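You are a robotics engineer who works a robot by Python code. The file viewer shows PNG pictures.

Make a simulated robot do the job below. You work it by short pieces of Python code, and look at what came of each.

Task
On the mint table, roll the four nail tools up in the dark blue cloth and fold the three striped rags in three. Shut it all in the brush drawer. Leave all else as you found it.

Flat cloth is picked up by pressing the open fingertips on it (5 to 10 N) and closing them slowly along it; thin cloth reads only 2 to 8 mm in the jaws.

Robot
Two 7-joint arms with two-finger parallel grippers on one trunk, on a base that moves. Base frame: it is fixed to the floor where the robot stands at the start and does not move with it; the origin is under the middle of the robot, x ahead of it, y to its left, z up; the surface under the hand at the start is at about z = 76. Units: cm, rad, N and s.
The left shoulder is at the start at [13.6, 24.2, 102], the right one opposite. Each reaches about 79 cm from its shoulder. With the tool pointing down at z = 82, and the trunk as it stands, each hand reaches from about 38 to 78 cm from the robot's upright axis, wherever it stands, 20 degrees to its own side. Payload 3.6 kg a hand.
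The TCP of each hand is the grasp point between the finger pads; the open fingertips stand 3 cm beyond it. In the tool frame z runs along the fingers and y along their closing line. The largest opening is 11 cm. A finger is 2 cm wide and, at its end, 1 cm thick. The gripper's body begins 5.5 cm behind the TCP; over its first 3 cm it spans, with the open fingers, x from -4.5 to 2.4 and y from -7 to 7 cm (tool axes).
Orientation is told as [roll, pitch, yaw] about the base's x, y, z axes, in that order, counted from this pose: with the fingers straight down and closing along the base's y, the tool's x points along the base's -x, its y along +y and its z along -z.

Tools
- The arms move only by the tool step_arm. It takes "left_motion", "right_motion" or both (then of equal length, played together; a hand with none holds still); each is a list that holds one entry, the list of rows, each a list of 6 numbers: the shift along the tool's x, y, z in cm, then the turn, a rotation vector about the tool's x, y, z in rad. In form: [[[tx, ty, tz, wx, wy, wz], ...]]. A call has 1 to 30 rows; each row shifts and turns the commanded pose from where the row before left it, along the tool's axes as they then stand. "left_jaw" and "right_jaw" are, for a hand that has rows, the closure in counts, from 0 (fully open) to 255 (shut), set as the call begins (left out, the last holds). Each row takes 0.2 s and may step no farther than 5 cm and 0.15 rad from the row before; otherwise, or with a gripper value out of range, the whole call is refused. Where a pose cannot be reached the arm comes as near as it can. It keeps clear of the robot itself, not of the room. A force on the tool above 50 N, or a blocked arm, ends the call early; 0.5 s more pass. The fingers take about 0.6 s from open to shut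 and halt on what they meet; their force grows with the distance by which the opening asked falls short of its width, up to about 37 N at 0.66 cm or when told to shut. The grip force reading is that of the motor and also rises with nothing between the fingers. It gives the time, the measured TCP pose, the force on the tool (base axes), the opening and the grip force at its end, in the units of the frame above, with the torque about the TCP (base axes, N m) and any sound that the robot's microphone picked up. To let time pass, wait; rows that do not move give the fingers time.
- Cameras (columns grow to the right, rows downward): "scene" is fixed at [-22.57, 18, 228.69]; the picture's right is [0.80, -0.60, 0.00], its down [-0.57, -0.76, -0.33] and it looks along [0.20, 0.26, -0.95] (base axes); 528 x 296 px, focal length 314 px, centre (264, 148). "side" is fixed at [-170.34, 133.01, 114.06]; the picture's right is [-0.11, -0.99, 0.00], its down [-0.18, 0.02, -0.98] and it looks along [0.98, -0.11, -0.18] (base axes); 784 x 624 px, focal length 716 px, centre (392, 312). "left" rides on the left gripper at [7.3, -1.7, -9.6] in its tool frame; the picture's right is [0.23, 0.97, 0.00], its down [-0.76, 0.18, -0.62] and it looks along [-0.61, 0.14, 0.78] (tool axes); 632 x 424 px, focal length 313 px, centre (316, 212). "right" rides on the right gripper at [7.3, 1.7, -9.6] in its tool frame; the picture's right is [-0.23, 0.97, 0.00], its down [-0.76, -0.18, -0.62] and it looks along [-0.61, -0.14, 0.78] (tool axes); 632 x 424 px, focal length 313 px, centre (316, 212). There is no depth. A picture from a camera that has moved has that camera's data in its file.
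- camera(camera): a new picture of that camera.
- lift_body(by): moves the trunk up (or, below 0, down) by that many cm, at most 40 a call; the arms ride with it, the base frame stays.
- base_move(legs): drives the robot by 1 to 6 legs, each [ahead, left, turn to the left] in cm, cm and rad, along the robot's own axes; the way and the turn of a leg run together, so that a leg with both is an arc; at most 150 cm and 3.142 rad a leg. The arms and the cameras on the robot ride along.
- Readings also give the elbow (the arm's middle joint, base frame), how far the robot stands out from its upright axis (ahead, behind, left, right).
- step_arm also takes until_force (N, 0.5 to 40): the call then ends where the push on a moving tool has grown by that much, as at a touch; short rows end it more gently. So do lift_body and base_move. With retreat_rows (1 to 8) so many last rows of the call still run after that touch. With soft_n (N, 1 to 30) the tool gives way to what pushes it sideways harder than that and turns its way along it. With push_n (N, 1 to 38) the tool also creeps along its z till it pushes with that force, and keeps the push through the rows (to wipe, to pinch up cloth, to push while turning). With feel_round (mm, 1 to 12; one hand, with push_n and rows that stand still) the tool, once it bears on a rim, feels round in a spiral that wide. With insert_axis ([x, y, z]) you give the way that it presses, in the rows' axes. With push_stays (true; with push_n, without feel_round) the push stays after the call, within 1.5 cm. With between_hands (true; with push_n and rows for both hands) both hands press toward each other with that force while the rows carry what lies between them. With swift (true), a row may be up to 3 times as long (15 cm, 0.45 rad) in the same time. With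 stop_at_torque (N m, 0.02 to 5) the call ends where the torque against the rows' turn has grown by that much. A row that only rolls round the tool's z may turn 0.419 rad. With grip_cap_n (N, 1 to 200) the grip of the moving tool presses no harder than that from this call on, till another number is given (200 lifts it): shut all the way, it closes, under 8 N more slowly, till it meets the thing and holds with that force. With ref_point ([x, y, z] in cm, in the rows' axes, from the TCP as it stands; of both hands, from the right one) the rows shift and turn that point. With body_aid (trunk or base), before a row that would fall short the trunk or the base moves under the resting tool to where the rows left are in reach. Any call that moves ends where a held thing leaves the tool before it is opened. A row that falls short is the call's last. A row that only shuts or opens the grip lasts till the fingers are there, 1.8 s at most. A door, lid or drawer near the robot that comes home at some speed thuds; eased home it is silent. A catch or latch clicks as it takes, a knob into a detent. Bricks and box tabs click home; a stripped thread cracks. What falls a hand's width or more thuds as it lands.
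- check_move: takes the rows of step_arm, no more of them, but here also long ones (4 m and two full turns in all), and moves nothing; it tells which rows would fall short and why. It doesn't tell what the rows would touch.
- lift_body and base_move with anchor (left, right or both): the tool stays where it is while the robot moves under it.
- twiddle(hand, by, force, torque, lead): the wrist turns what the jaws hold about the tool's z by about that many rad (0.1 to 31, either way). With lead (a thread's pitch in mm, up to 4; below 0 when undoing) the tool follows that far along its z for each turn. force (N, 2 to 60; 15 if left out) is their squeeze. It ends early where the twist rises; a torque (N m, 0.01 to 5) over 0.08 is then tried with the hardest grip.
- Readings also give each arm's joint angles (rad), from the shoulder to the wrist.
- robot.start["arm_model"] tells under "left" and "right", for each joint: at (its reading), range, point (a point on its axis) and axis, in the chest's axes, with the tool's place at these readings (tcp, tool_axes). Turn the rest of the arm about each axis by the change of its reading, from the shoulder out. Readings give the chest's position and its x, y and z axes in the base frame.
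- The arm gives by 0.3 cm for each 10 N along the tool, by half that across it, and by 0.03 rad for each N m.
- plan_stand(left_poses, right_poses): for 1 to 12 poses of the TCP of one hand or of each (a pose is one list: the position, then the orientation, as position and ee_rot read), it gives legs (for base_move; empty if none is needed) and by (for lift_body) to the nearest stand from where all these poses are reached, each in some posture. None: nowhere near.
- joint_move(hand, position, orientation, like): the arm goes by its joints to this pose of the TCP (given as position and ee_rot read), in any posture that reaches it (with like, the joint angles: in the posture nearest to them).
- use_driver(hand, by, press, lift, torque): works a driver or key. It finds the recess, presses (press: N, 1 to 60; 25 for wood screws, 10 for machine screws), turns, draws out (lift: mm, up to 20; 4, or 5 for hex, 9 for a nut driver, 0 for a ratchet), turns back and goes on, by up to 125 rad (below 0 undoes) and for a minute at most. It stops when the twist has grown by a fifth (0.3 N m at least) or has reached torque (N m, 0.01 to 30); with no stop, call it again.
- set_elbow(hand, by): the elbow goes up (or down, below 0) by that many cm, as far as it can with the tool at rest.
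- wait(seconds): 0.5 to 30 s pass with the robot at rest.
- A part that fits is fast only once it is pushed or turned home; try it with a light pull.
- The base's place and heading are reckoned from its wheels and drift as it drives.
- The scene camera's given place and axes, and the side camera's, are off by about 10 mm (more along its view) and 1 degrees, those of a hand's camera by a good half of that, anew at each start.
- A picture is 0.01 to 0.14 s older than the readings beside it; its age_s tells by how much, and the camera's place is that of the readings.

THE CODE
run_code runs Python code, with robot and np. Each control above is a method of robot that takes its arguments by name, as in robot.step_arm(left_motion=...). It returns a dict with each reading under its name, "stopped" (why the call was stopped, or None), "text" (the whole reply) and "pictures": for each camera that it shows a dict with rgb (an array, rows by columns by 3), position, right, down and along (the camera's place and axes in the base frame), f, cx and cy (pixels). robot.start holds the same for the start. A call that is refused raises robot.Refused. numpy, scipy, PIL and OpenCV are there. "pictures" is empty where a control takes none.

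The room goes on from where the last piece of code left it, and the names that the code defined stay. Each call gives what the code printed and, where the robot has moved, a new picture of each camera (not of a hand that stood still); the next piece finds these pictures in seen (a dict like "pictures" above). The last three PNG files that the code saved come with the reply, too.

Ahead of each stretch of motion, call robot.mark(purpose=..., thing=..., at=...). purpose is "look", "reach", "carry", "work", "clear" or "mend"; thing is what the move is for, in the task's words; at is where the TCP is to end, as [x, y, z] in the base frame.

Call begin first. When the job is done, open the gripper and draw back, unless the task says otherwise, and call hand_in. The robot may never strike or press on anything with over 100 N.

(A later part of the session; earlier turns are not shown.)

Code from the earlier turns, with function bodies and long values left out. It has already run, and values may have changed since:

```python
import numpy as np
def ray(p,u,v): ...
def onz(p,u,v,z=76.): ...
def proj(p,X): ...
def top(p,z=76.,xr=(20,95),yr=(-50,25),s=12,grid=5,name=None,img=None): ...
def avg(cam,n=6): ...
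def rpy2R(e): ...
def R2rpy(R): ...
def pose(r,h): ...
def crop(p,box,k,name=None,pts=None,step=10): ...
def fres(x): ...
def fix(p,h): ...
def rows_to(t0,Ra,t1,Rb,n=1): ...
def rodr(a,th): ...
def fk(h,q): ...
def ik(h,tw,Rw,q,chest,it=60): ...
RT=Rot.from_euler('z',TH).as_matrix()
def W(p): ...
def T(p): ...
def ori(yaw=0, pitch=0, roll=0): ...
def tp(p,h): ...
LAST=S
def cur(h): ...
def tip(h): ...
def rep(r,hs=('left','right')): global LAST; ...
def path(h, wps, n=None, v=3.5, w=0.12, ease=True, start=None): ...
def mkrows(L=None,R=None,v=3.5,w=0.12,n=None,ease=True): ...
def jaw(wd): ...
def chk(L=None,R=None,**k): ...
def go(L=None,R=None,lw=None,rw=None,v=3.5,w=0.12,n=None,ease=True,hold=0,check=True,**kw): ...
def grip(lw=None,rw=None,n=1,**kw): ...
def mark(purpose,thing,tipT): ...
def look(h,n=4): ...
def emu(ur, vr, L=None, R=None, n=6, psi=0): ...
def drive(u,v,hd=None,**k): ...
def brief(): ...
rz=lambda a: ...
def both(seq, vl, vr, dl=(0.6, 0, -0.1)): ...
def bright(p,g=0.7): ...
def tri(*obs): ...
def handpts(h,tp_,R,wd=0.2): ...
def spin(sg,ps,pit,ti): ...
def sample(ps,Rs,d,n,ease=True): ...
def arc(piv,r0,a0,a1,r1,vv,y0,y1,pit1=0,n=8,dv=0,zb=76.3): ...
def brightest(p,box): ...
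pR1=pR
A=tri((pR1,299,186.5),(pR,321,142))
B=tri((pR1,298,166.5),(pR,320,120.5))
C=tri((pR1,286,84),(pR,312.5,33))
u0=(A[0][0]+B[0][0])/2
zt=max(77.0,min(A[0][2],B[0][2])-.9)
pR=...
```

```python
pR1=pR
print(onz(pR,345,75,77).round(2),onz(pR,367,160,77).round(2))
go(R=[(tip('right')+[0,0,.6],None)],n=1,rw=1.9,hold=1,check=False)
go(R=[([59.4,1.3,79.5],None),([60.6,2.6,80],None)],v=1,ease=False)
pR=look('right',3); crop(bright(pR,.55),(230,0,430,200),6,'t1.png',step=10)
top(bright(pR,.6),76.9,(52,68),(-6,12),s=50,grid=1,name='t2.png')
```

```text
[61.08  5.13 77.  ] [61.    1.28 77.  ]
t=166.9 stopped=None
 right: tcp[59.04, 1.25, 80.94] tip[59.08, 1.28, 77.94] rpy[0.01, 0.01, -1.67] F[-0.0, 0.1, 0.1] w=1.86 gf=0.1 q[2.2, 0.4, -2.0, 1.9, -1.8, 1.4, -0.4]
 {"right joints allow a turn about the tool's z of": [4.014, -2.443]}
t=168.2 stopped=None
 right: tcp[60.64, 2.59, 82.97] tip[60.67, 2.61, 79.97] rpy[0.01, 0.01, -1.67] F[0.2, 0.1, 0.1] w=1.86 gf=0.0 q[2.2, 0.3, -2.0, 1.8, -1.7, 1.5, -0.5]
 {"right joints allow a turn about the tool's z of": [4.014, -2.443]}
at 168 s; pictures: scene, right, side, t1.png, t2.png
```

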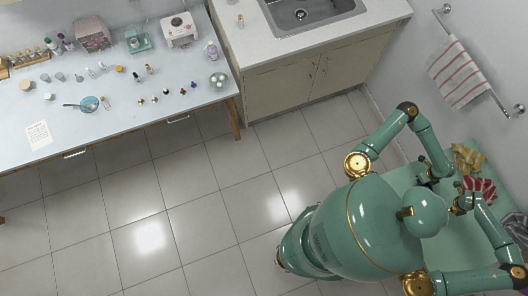

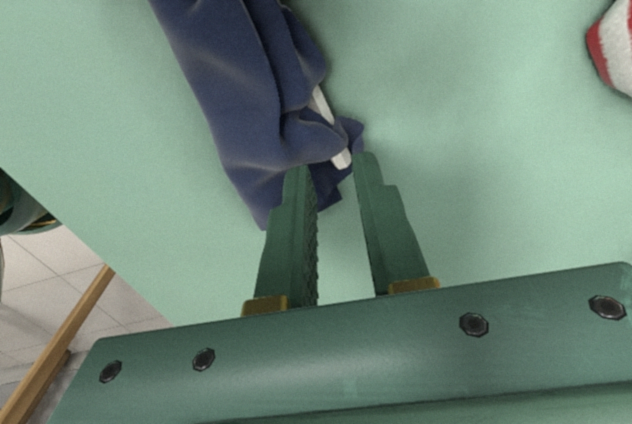

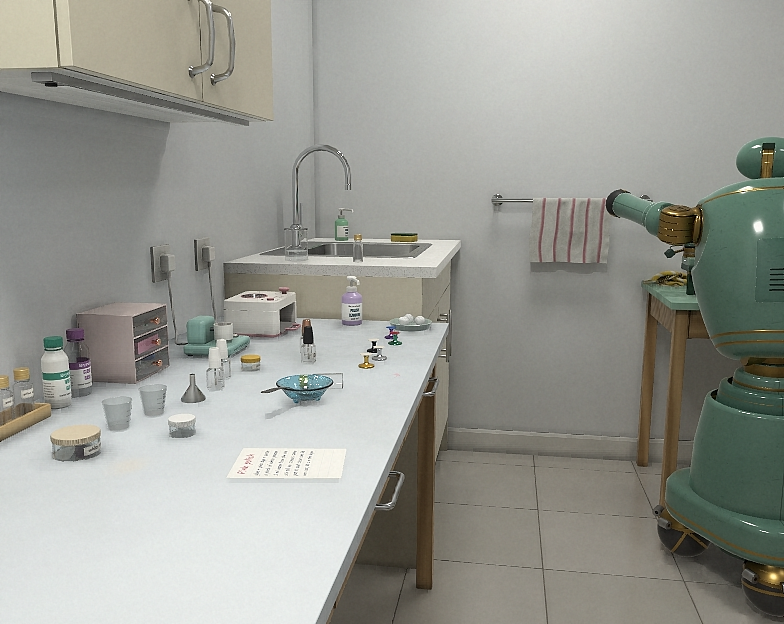

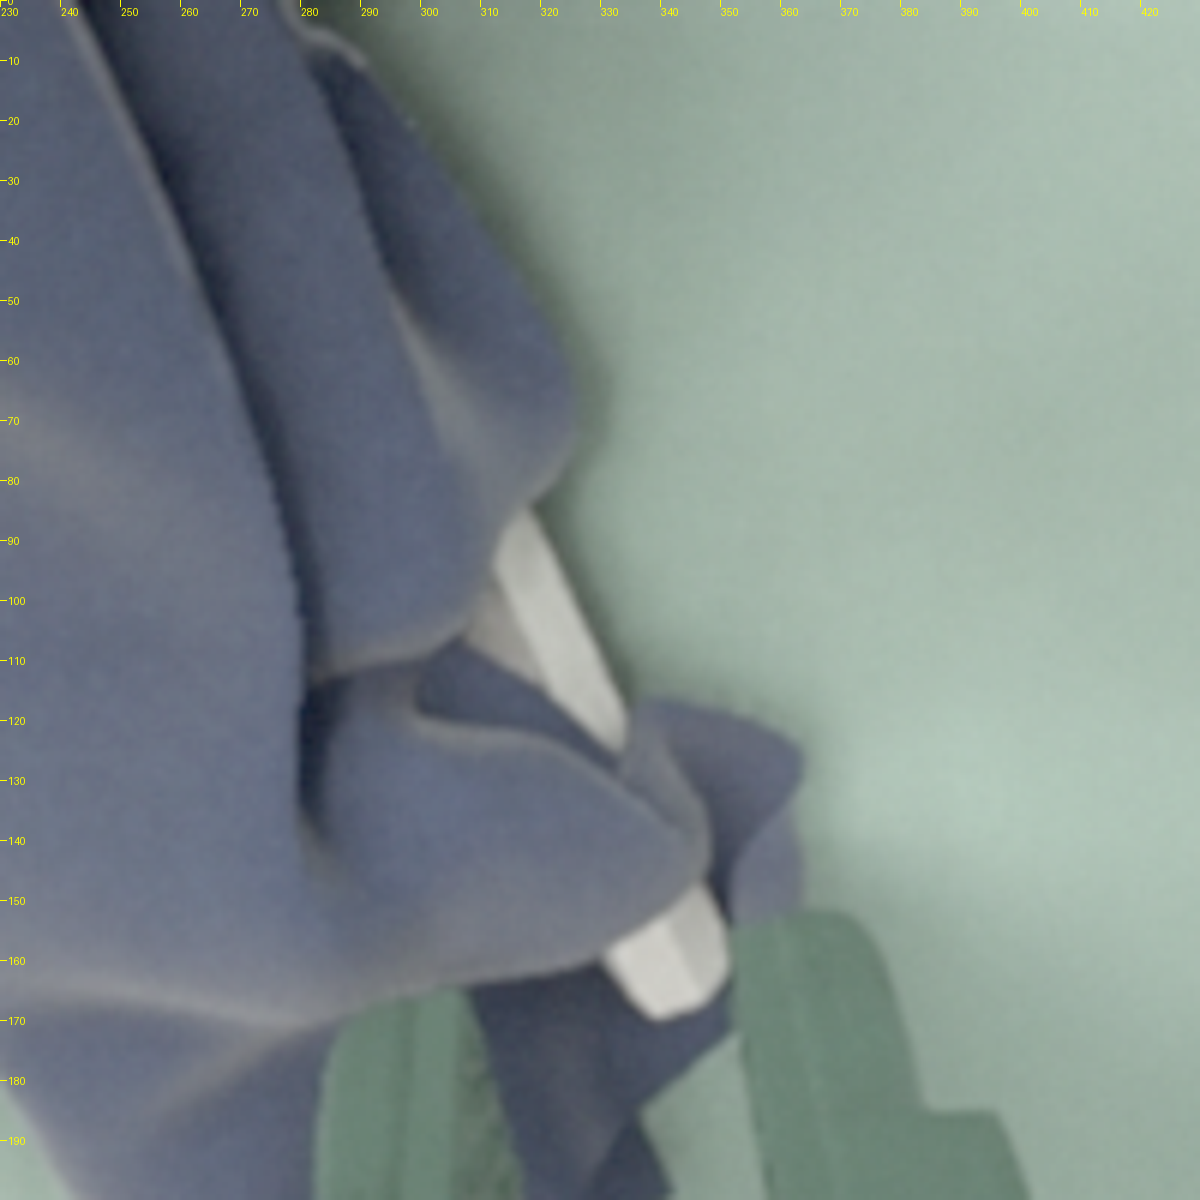

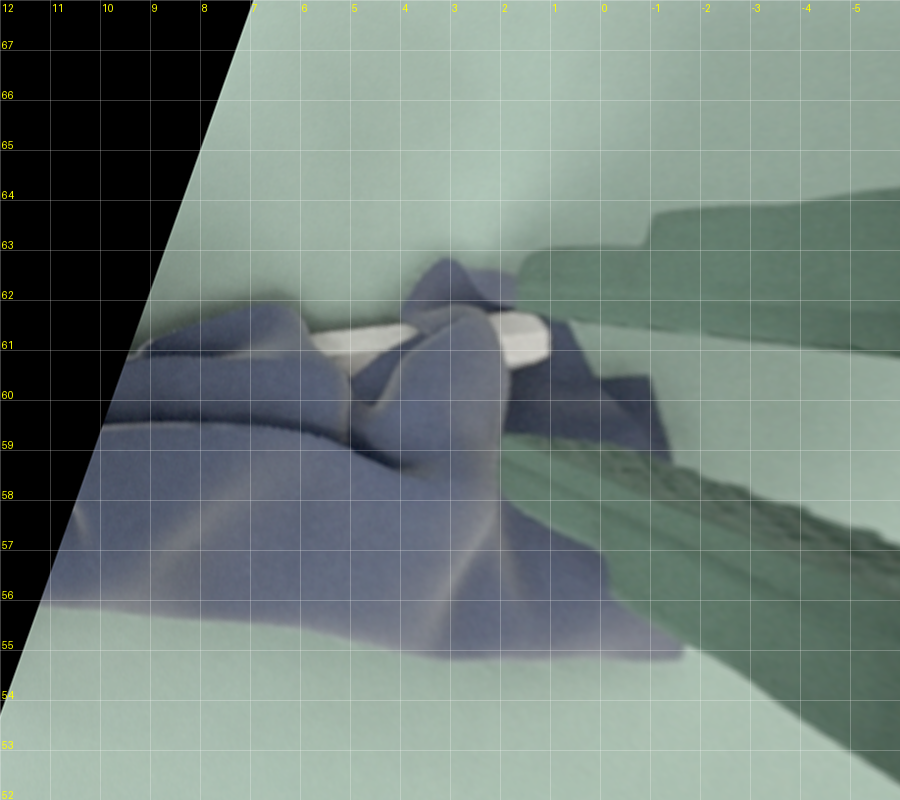

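```python
A=tri((pR1,367,165),(pR,342,169)); print(A)
u0=float(np.clip(A[0][0],61.0,61.3))
go(R=[([u0,.7,79],ori(-np.pi/2+.05)),([u0,.7,76.7],None)],v=1,ease=False,until_force=3)
go(R=[([u0-.05,1.7,tip('right')[2]],None)],v=.4,ease=False,until_force=4)
grip(rw=0)
pR=look('right',1); crop(bright(pR,.55),(230,40,430,240),5,'t1.png',step=10)
```

```text
(array([60.94,  0.27, 75.67]), [0.03, 0.03])
t=170.4 stopped=None
 right: tcp[60.93, 0.7, 79.77] tip[60.94, 0.68, 76.77] rpy[0.0, -0.0, -1.52] F[-0.3, 0.0, 0.9] w=1.86 gf=0.0 q[2.2, 0.4, -2.0, 1.8, -1.8, 1.4, -0.6]
 {"right joints allow a turn about the tool's z of": [4.189, -2.269]}
t=171.5 stopped=None
 right: tcp[60.99, 1.7, 79.73] tip[61.0, 1.68, 76.73] rpy[0.0, -0.0, -1.52] F[-0.1, -0.3, 0.3] w=1.86 gf=0.1 q[2.2, 0.3, -2.0, 1.8, -1.8, 1.4, -0.6]
 {"right joints allow a turn about the tool's z of": [4.189, -2.269]}
t=172.4 stopped=None
 right: tcp[61.02, 1.67, 79.72] tip[61.02, 1.65, 76.72] rpy[0.0, -0.01, -1.52] F[-0.2, -0.3, 0.2] w=0.9 gf=13.0 q[2.2, 0.3, -2.0, 1.8, -1.8, 1.4, -0.6]
 {'left_mean force': [0.17, 0.16, 1.81], 'right_mean force': [0.13, -0.12, 0.33], "right joints allow a turn about the tool's z of": [4.189, -2.269]}
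at 173 s; pictures: scene, right, side, t1.png
```

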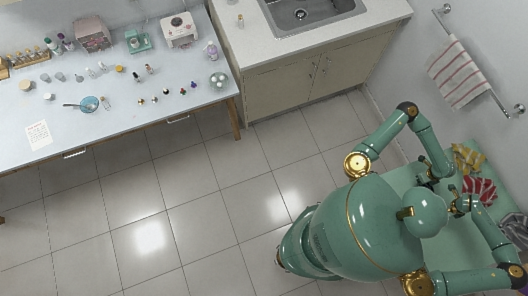

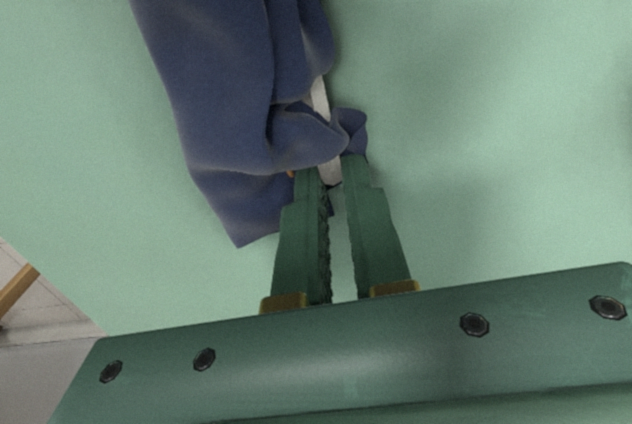

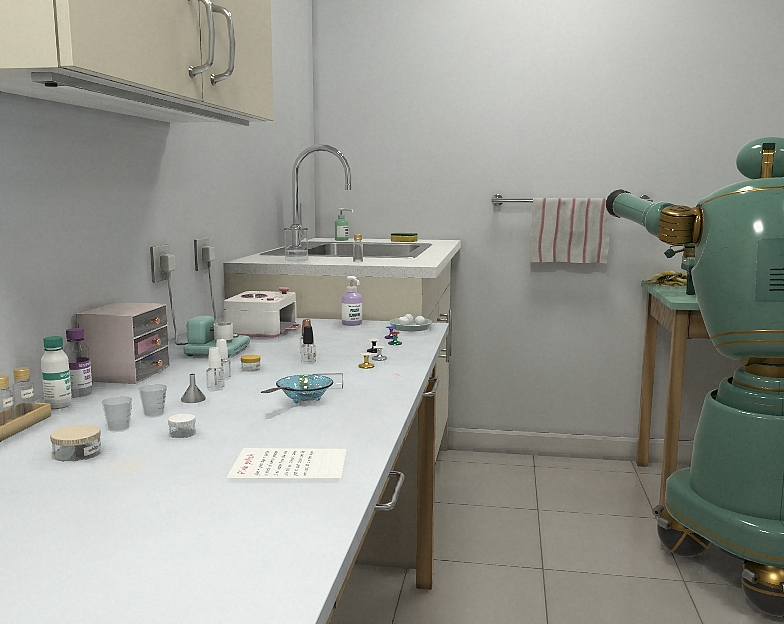

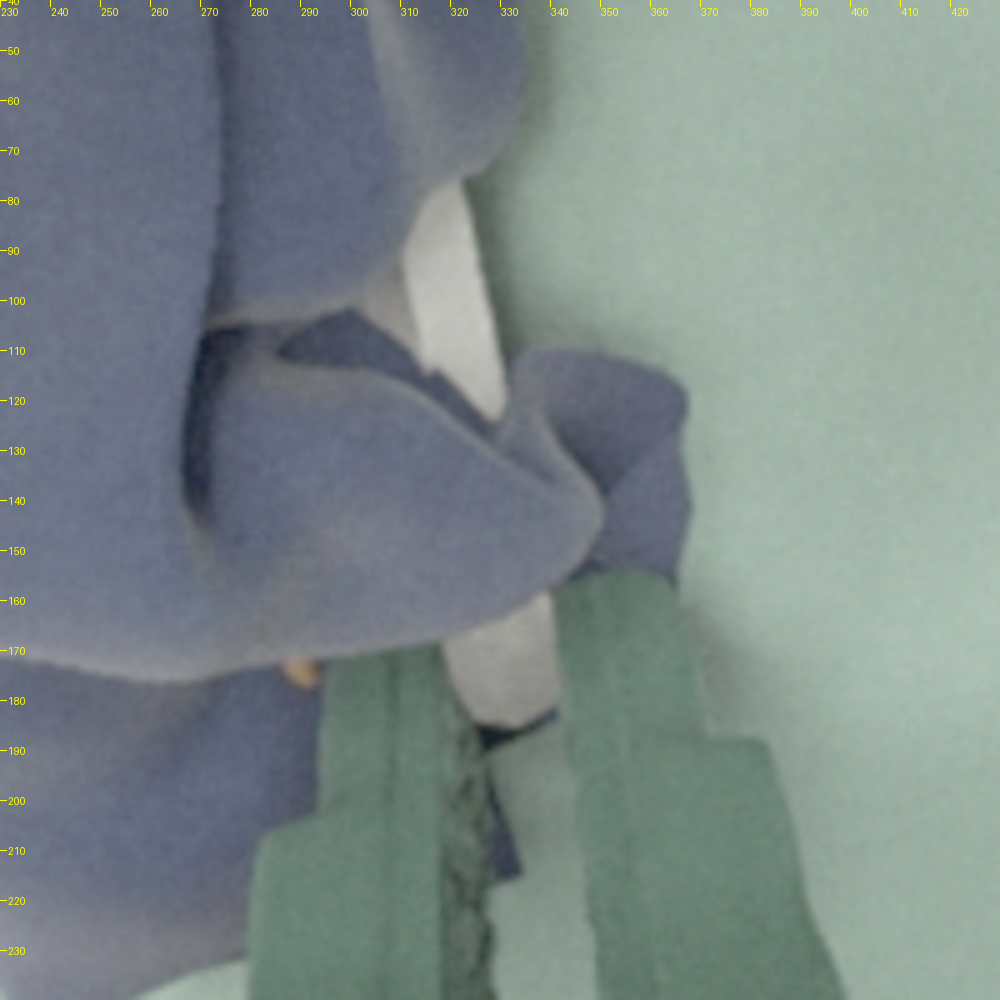

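```python
go(R=[(tip('right')+[.3,-6,.4],None)],v=.5,ease=False,until_force=7,grip_cap_n=25)
print(LAST['left_grip_width'],RT.T@np.array(LAST['left_force']))
pR=look('right',1); crop(bright(pR,.55),(200,0,430,240),4,'t1.png',step=10)
```

```text
t=176.6 stopped=stopped in row 13 (right hand): the force on the tool changed by as much as was asked; the commanded pose now lies on the row's line, as far along as the tool got
 right: tcp[61.17, -3.36, 80.07] tip[61.17, -3.35, 77.07] rpy[0.0, 0.0, -1.52] F[0.2, 0.9, 0.5] w=0.87 gf=24.6 q[2.2, 0.5, -2.0, 1.9, -1.8, 1.4, -0.7]
 {"right joints allow a turn about the tool's z of": [4.189, -2.269], 'stopped in row 13 (right hand)': "the force on the tool changed by as much as was asked; the commanded pose now lies on the row's line, as far along as the tool got"}
0.31 [ 0.02063097 -0.824363   -0.1       ]
at 177 s; pictures: scene, right, side, t1.png
```

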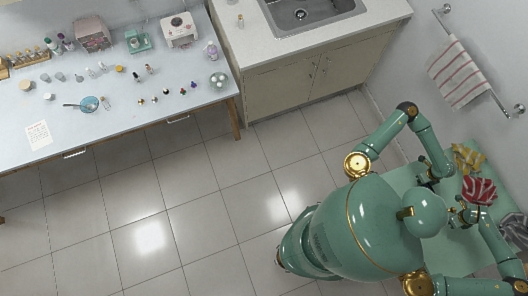

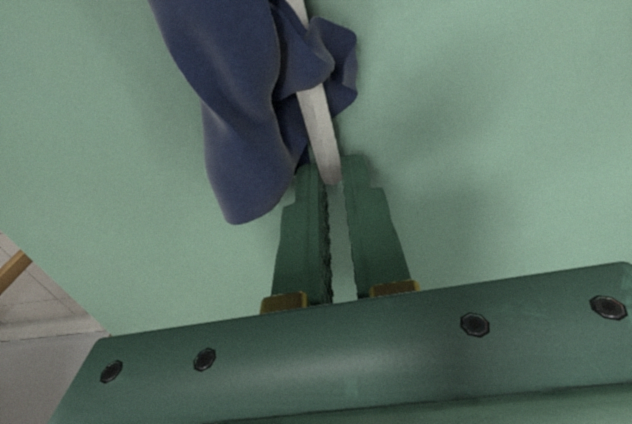

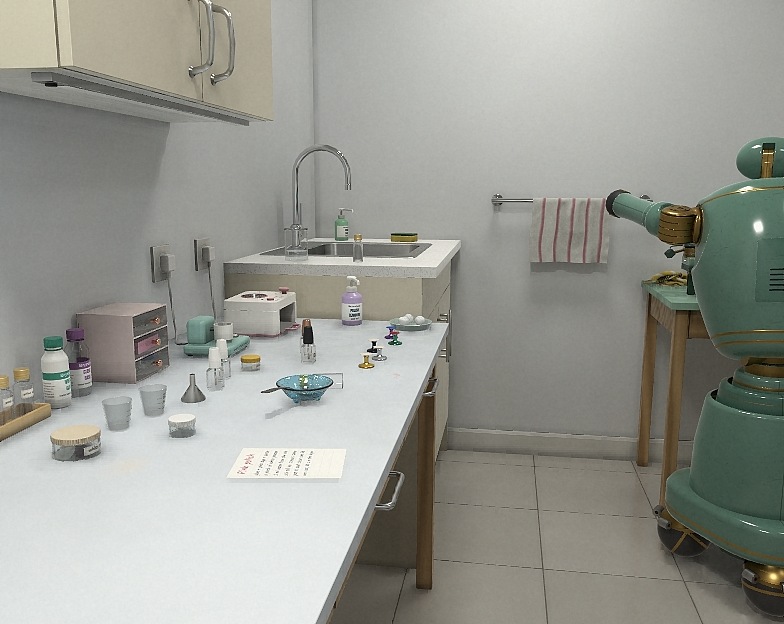

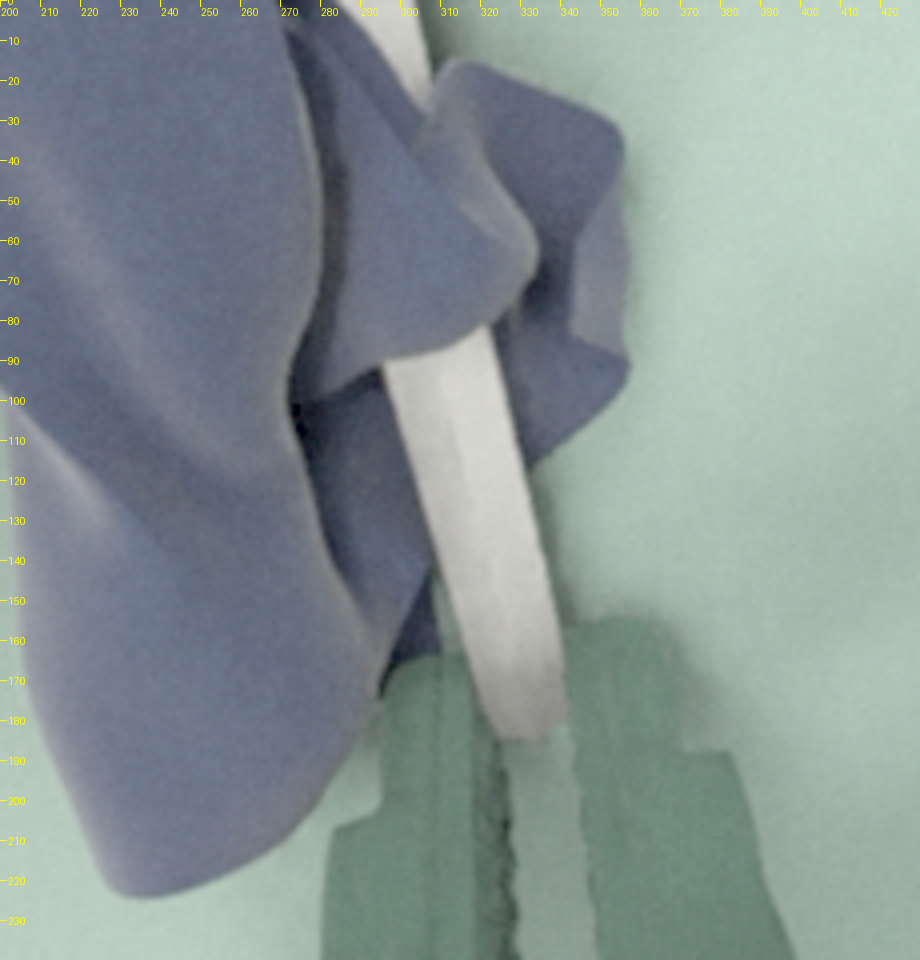

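```python
go(R=[(tip('right')+[.3,-6,0],None)],v=.4,ease=False,until_force=14)
print(LAST['left_grip_width'],RT.T@np.array(LAST['left_force']))
pR=look('right',1); crop(bright(pR,.55),(200,0,430,240),4,'t1.png',step=10)
```

```text
t=184.4 stopped=None
 right: tcp[61.48, -9.27, 80.08] tip[61.48, -9.25, 77.08] rpy[0.0, 0.01, -1.52] F[-0.7, 8.3, -0.1] w=0.87 gf=24.7 q[2.2, 0.6, -2.1, 1.9, -1.8, 1.4, -0.8]
 {"right joints allow a turn about the tool's z of": [4.363, -2.094]}
0.31 [ 0.73122595 -7.890837    0.3       ]
at 185 s; pictures: scene, right, side, t1.png
```

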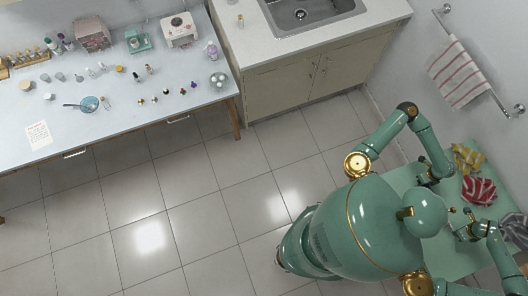

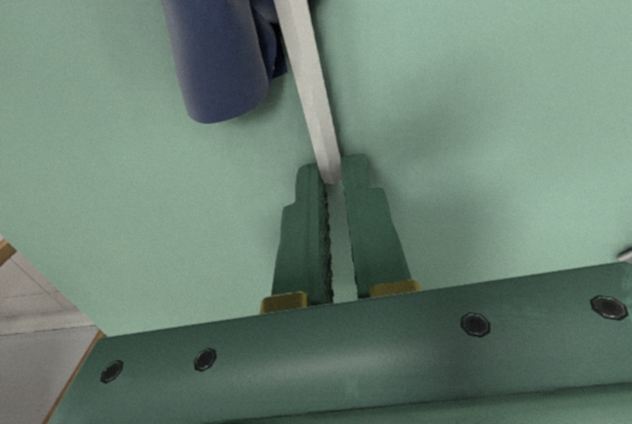

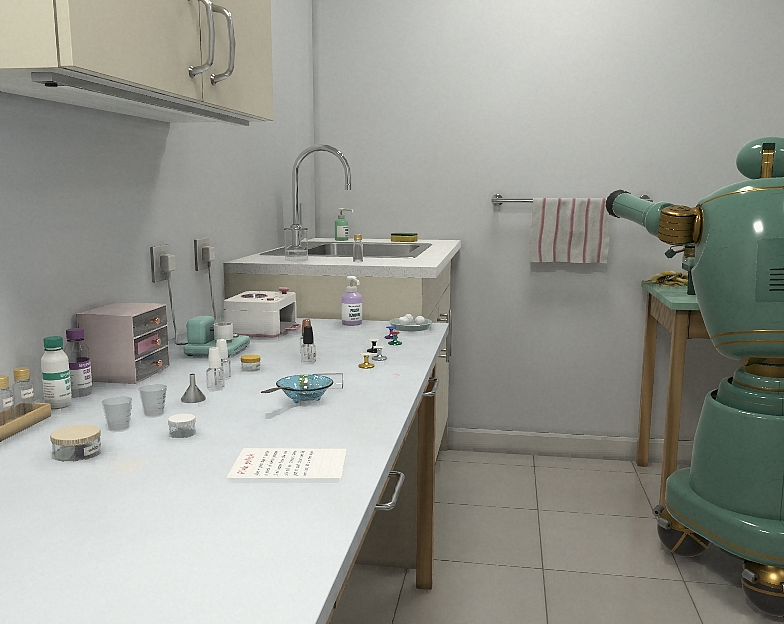

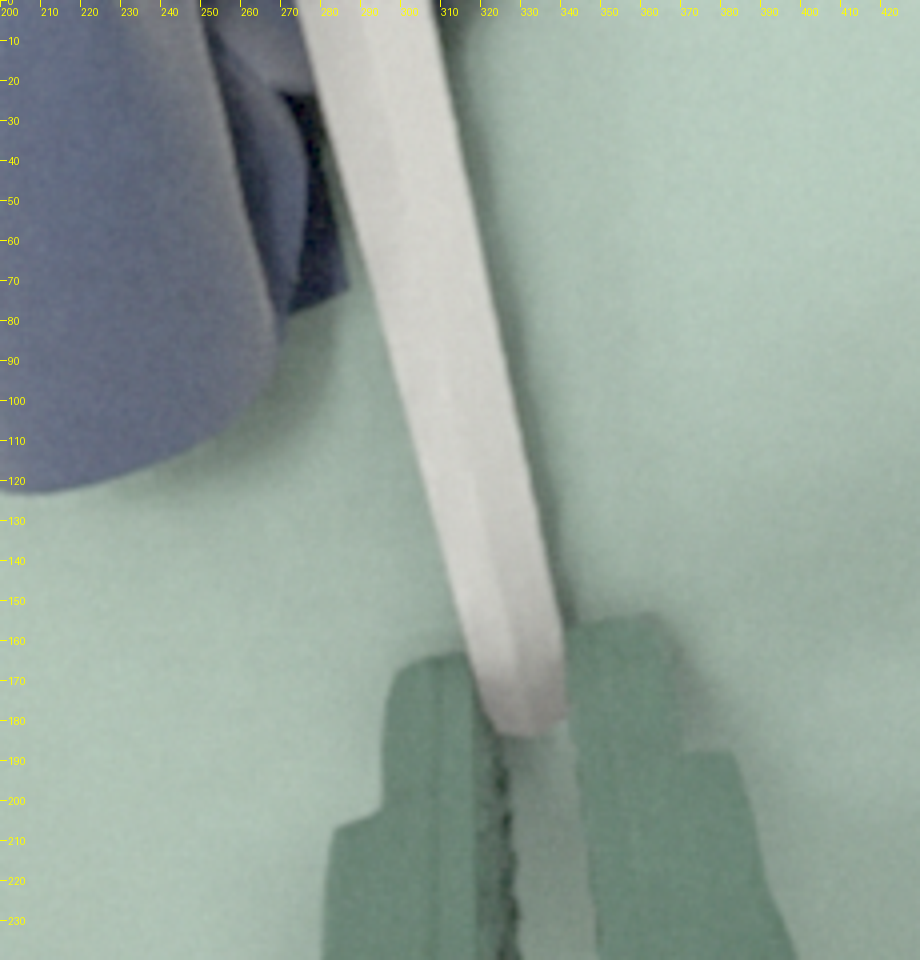

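```python
for i in range(2):
    r=go(R=[(tip('right')+[.2,-4,0],None)],v=.4,ease=False,until_force=8)
    print(LAST['left_grip_width'],RT.T@np.array(LAST['left_force']))
    if r['stopped']: break
crop(avg('scene',4),(400,170,500,270),10,'t3.png')
```

```text
t=190.4 stopped=stopped in row 6 (right hand): the force on the tool changed by as much as was asked; the commanded pose now lies on the row's line, as far along as the tool got
 right: tcp[61.61, -10.65, 80.09] tip[61.61, -10.62, 77.09] rpy[-0.0, 0.01, -1.51] F[-0.2, 5.1, -0.2] w=0.87 gf=25.1 q[2.3, 0.7, -2.1, 1.9, -1.8, 1.4, -0.9]
 {"right joints allow a turn about the tool's z of": [4.363, -2.094], 'stopped in row 6 (right hand)': "the force on the tool changed by as much as was asked; the commanded pose now lies on the row's line, as far along as the tool got"}
0.28 [ 0.46626338 -5.05891277 -0.4       ]
at 192 s; pictures: scene, right, left, side, t3.png
```

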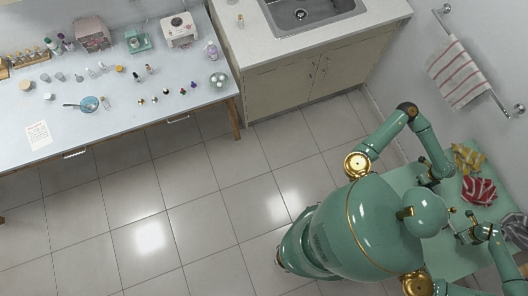

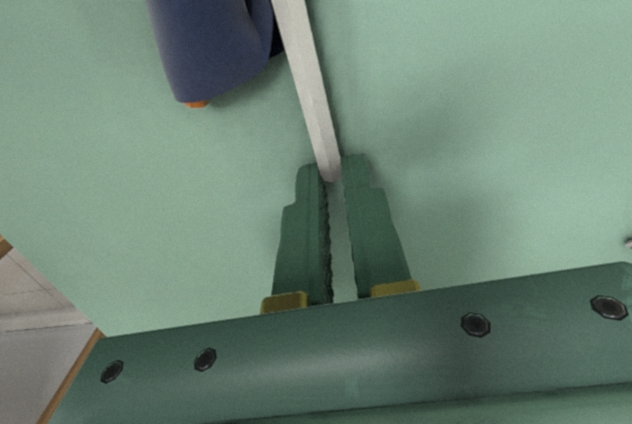

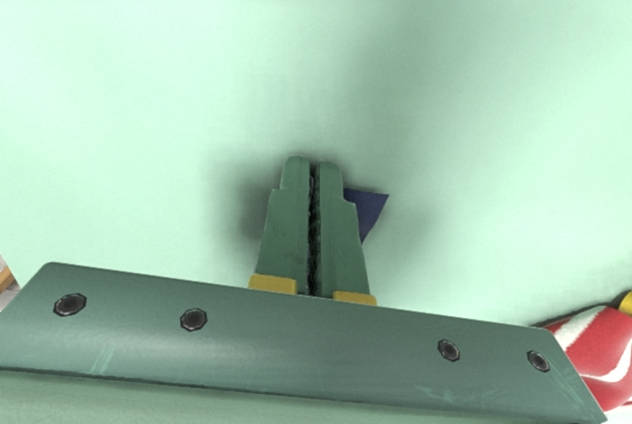

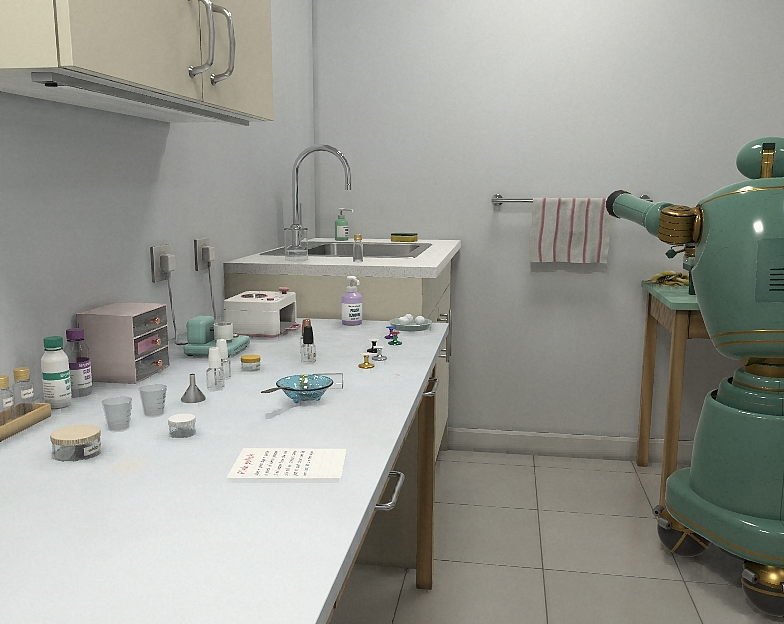

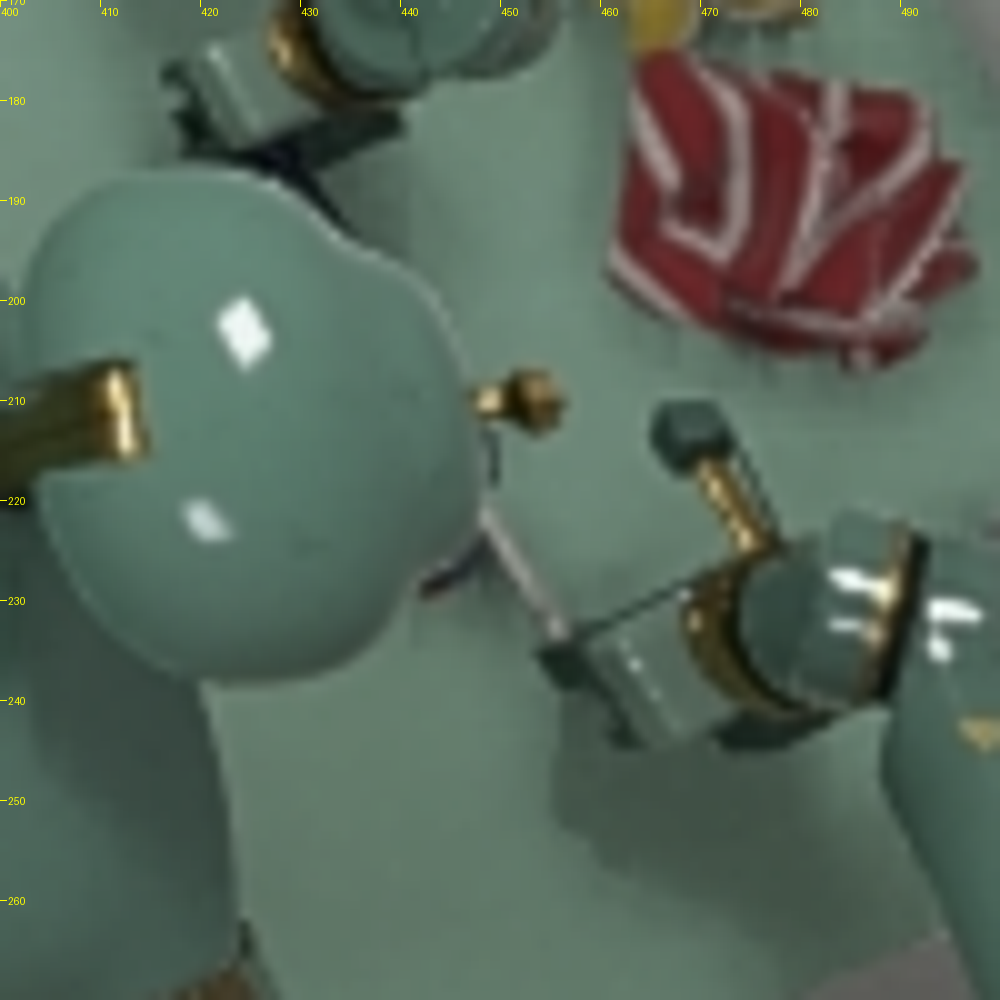

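```python
for i in range(2):
    r=go(R=[(tip('right')+[.15,-3.5,0],None)],v=.4,ease=False,until_force=12,grip_cap_n=32)
    print(LAST['left_grip_width'],RT.T@np.array(LAST['left_force']))
    if r['stopped']: break
crop(avg('scene',4),(400,170,500,270),10,'t3.png')
```

```text
t=196.5 stopped=None
 right: tcp[61.68, -14.26, 80.05] tip[61.69, -14.26, 77.05] rpy[0.0, -0.0, -1.52] F[0.1, 1.7, -0.1] w=0.87 gf=27.6 q[2.3, 0.8, -2.1, 2.0, -1.8, 1.4, -0.9]
 {"right joints allow a turn about the tool's z of": [4.538, -2.094]}
0.28 [ 0.85530946 -1.21591354  0.        ]
t=199.3 stopped=None
 right: tcp[61.85, -17.76, 80.03] tip[61.86, -17.77, 77.03] rpy[0.0, -0.0, -1.52] F[0.0, 0.3, -0.1] w=0.87 gf=27.6 q[2.3, 0.9, -2.2, 2.0, -1.8, 1.4, -1.0]
 {"right joints allow a turn about the tool's z of": [4.189, -1.92]}
0.28 [-0.0430308  -0.21942732 -0.1       ]
at 201 s; pictures: scene, right, side, t3.png
```

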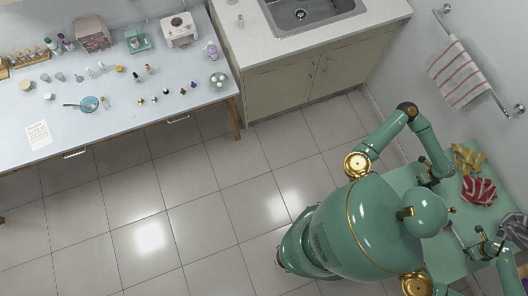

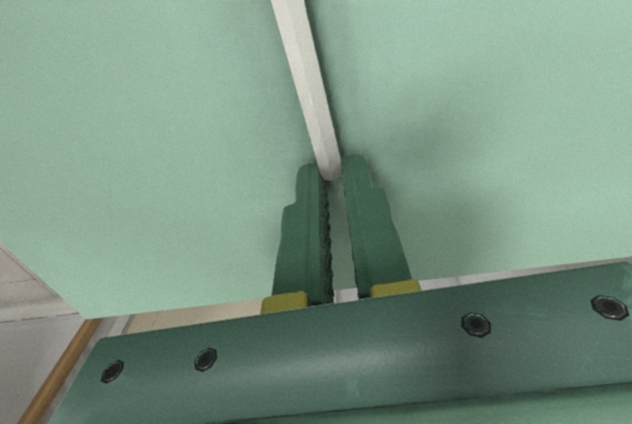

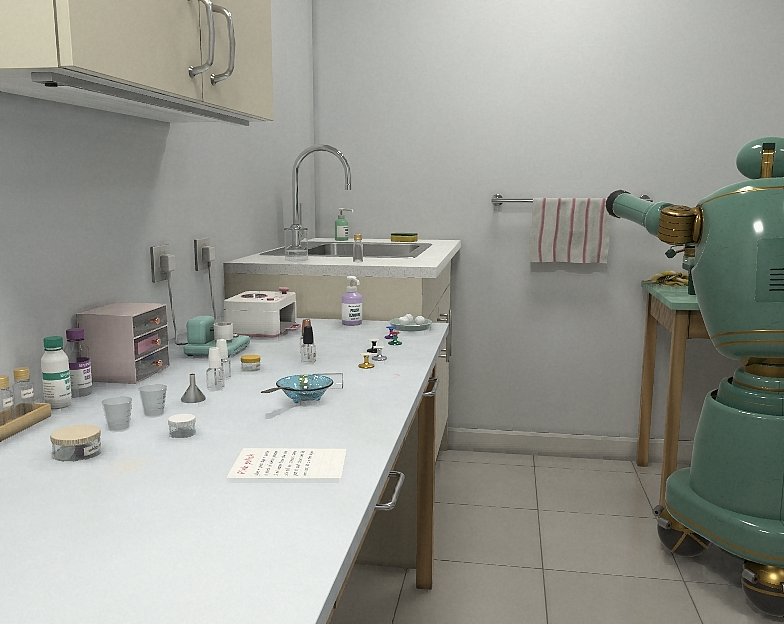

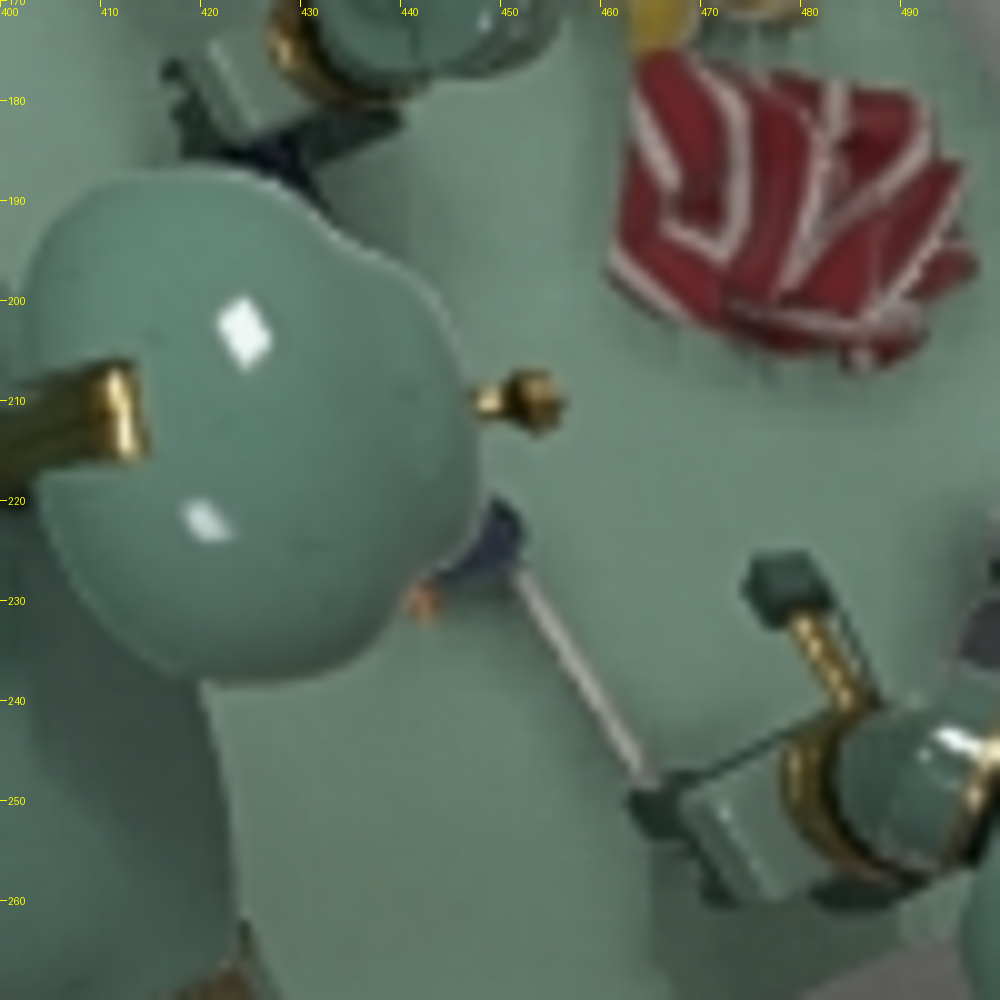

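```python
r=go(R=[(tip('right')+[.2,-6.3,0],None)],v=.5,ease=False,until_force=12)
print(LAST['left_grip_width'],RT.T@np.array(LAST['left_force']))
crop(avg('scene',4),(420,190,510,280),10,'t3.png')
```

```text
t=207.9 stopped=None
 right: tcp[62.02, -23.98, 80.05] tip[62.03, -23.99, 77.05] rpy[0.0, -0.0, -1.52] F[-0.3, 0.2, 0.2] w=0.87 gf=26.5 q[2.3, 1.0, -2.2, 1.9, -1.9, 1.5, -1.2]
 {"right joints allow a turn about the tool's z of": [4.363, -1.745]}
0.28 [ 0.3691507  -0.20911184 -0.4       ]
at 208 s; pictures: scene, right, side, t3.png
```

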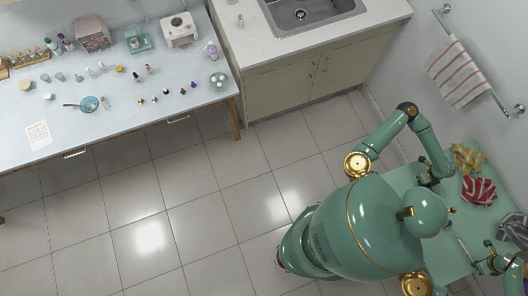

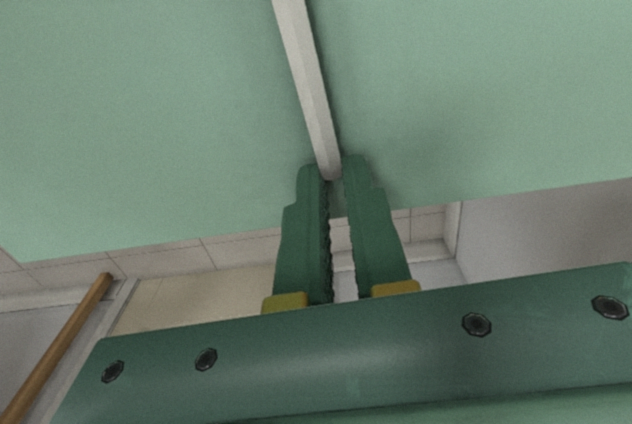

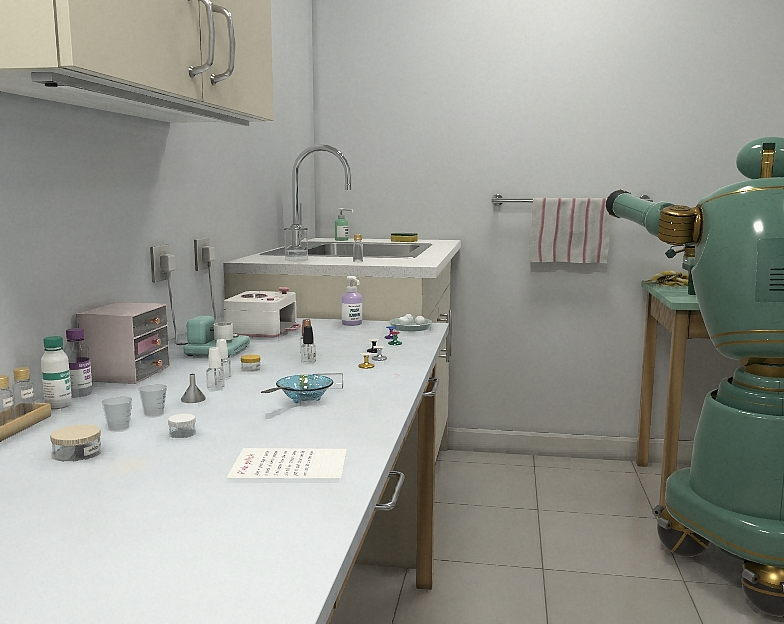

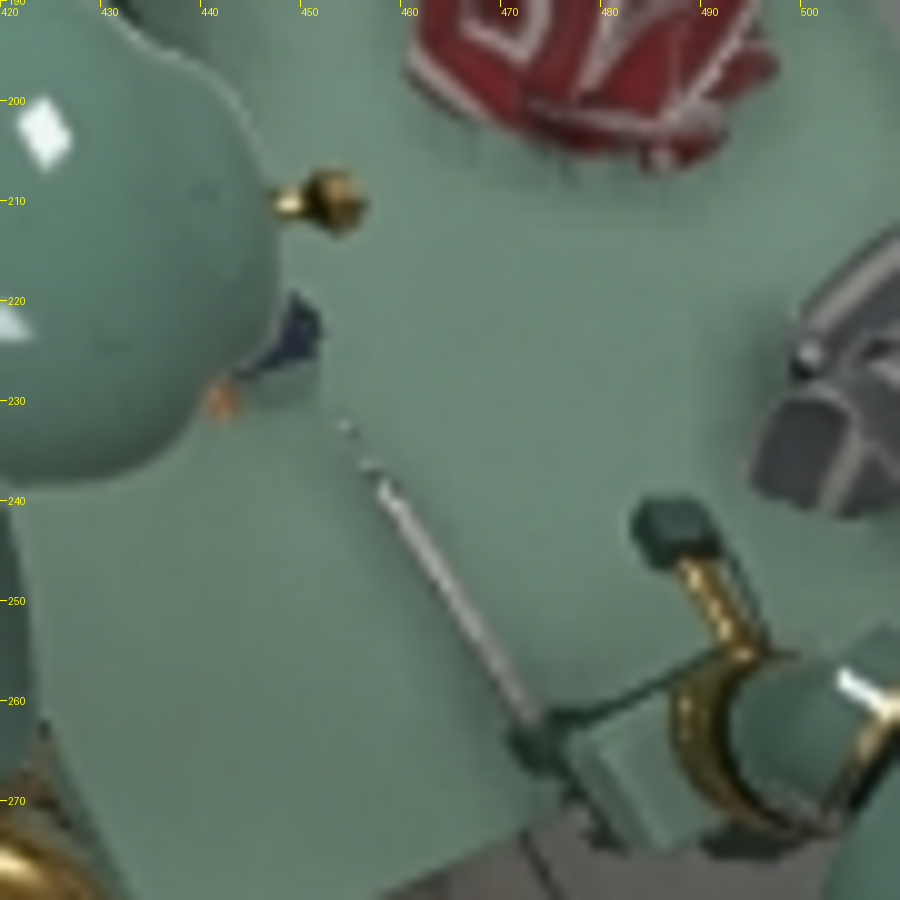

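```python
go(R=[(tip('right')+[0,0,-.35],None)],n=1,ease=False,check=False)
grip(rw=2.4,grip_cap_n=18)
go(R=[([62,-24,80],None),([60,-12,83],ori(-np.pi/2)),([59,-2,86],None)],v=3.5)
pR=look('right',4); crop(bright(pR,.55),(180,0,460,220),4,'t1.png',step=10)
top(bright(pR,.6),76.9,(50,70),(-26,12),s=30,grid=1,name='t2.png')
```

```text
t=208.8 stopped=None
 right: tcp[62.06, -23.97, 79.77] tip[62.08, -23.99, 76.77] rpy[0.0, -0.0, -1.52] F[0.2, 0.1, -0.1] w=0.87 gf=27.7 q[2.3, 1.0, -2.2, 1.9, -1.9, 1.5, -1.2]
 {"right joints allow a turn about the tool's z of": [4.363, -1.745]}
t=209.6 stopped=None
 right: tcp[62.02, -23.94, 79.71] tip[62.04, -23.96, 76.71] rpy[0.0, -0.0, -1.52] F[0.1, 0.0, 0.1] w=2.45 gf=0.1 q[2.3, 1.0, -2.2, 1.9, -1.9, 1.5, -1.2]
 {'left_mean force': [0.03, -0.37, -0.39], 'right_mean force': [0.1, 0.01, 0.09], "right joints allow a turn about the tool's z of": [4.363, -1.745]}
t=211.9 stopped=None
 right: tcp[58.99, -2.03, 89.17] tip[58.98, -2.02, 86.17] rpy[-0.0, 0.0, -1.57] F[0.0, -0.1, 0.0] w=2.45 gf=0.1 q[2.3, 0.5, -1.9, 1.9, -1.7, 1.6, -0.7]
 {"right joints allow a turn about the tool's z of": [4.363, -2.269]}
at 212 s; pictures: scene, right, side, t1.png, t2.png
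```

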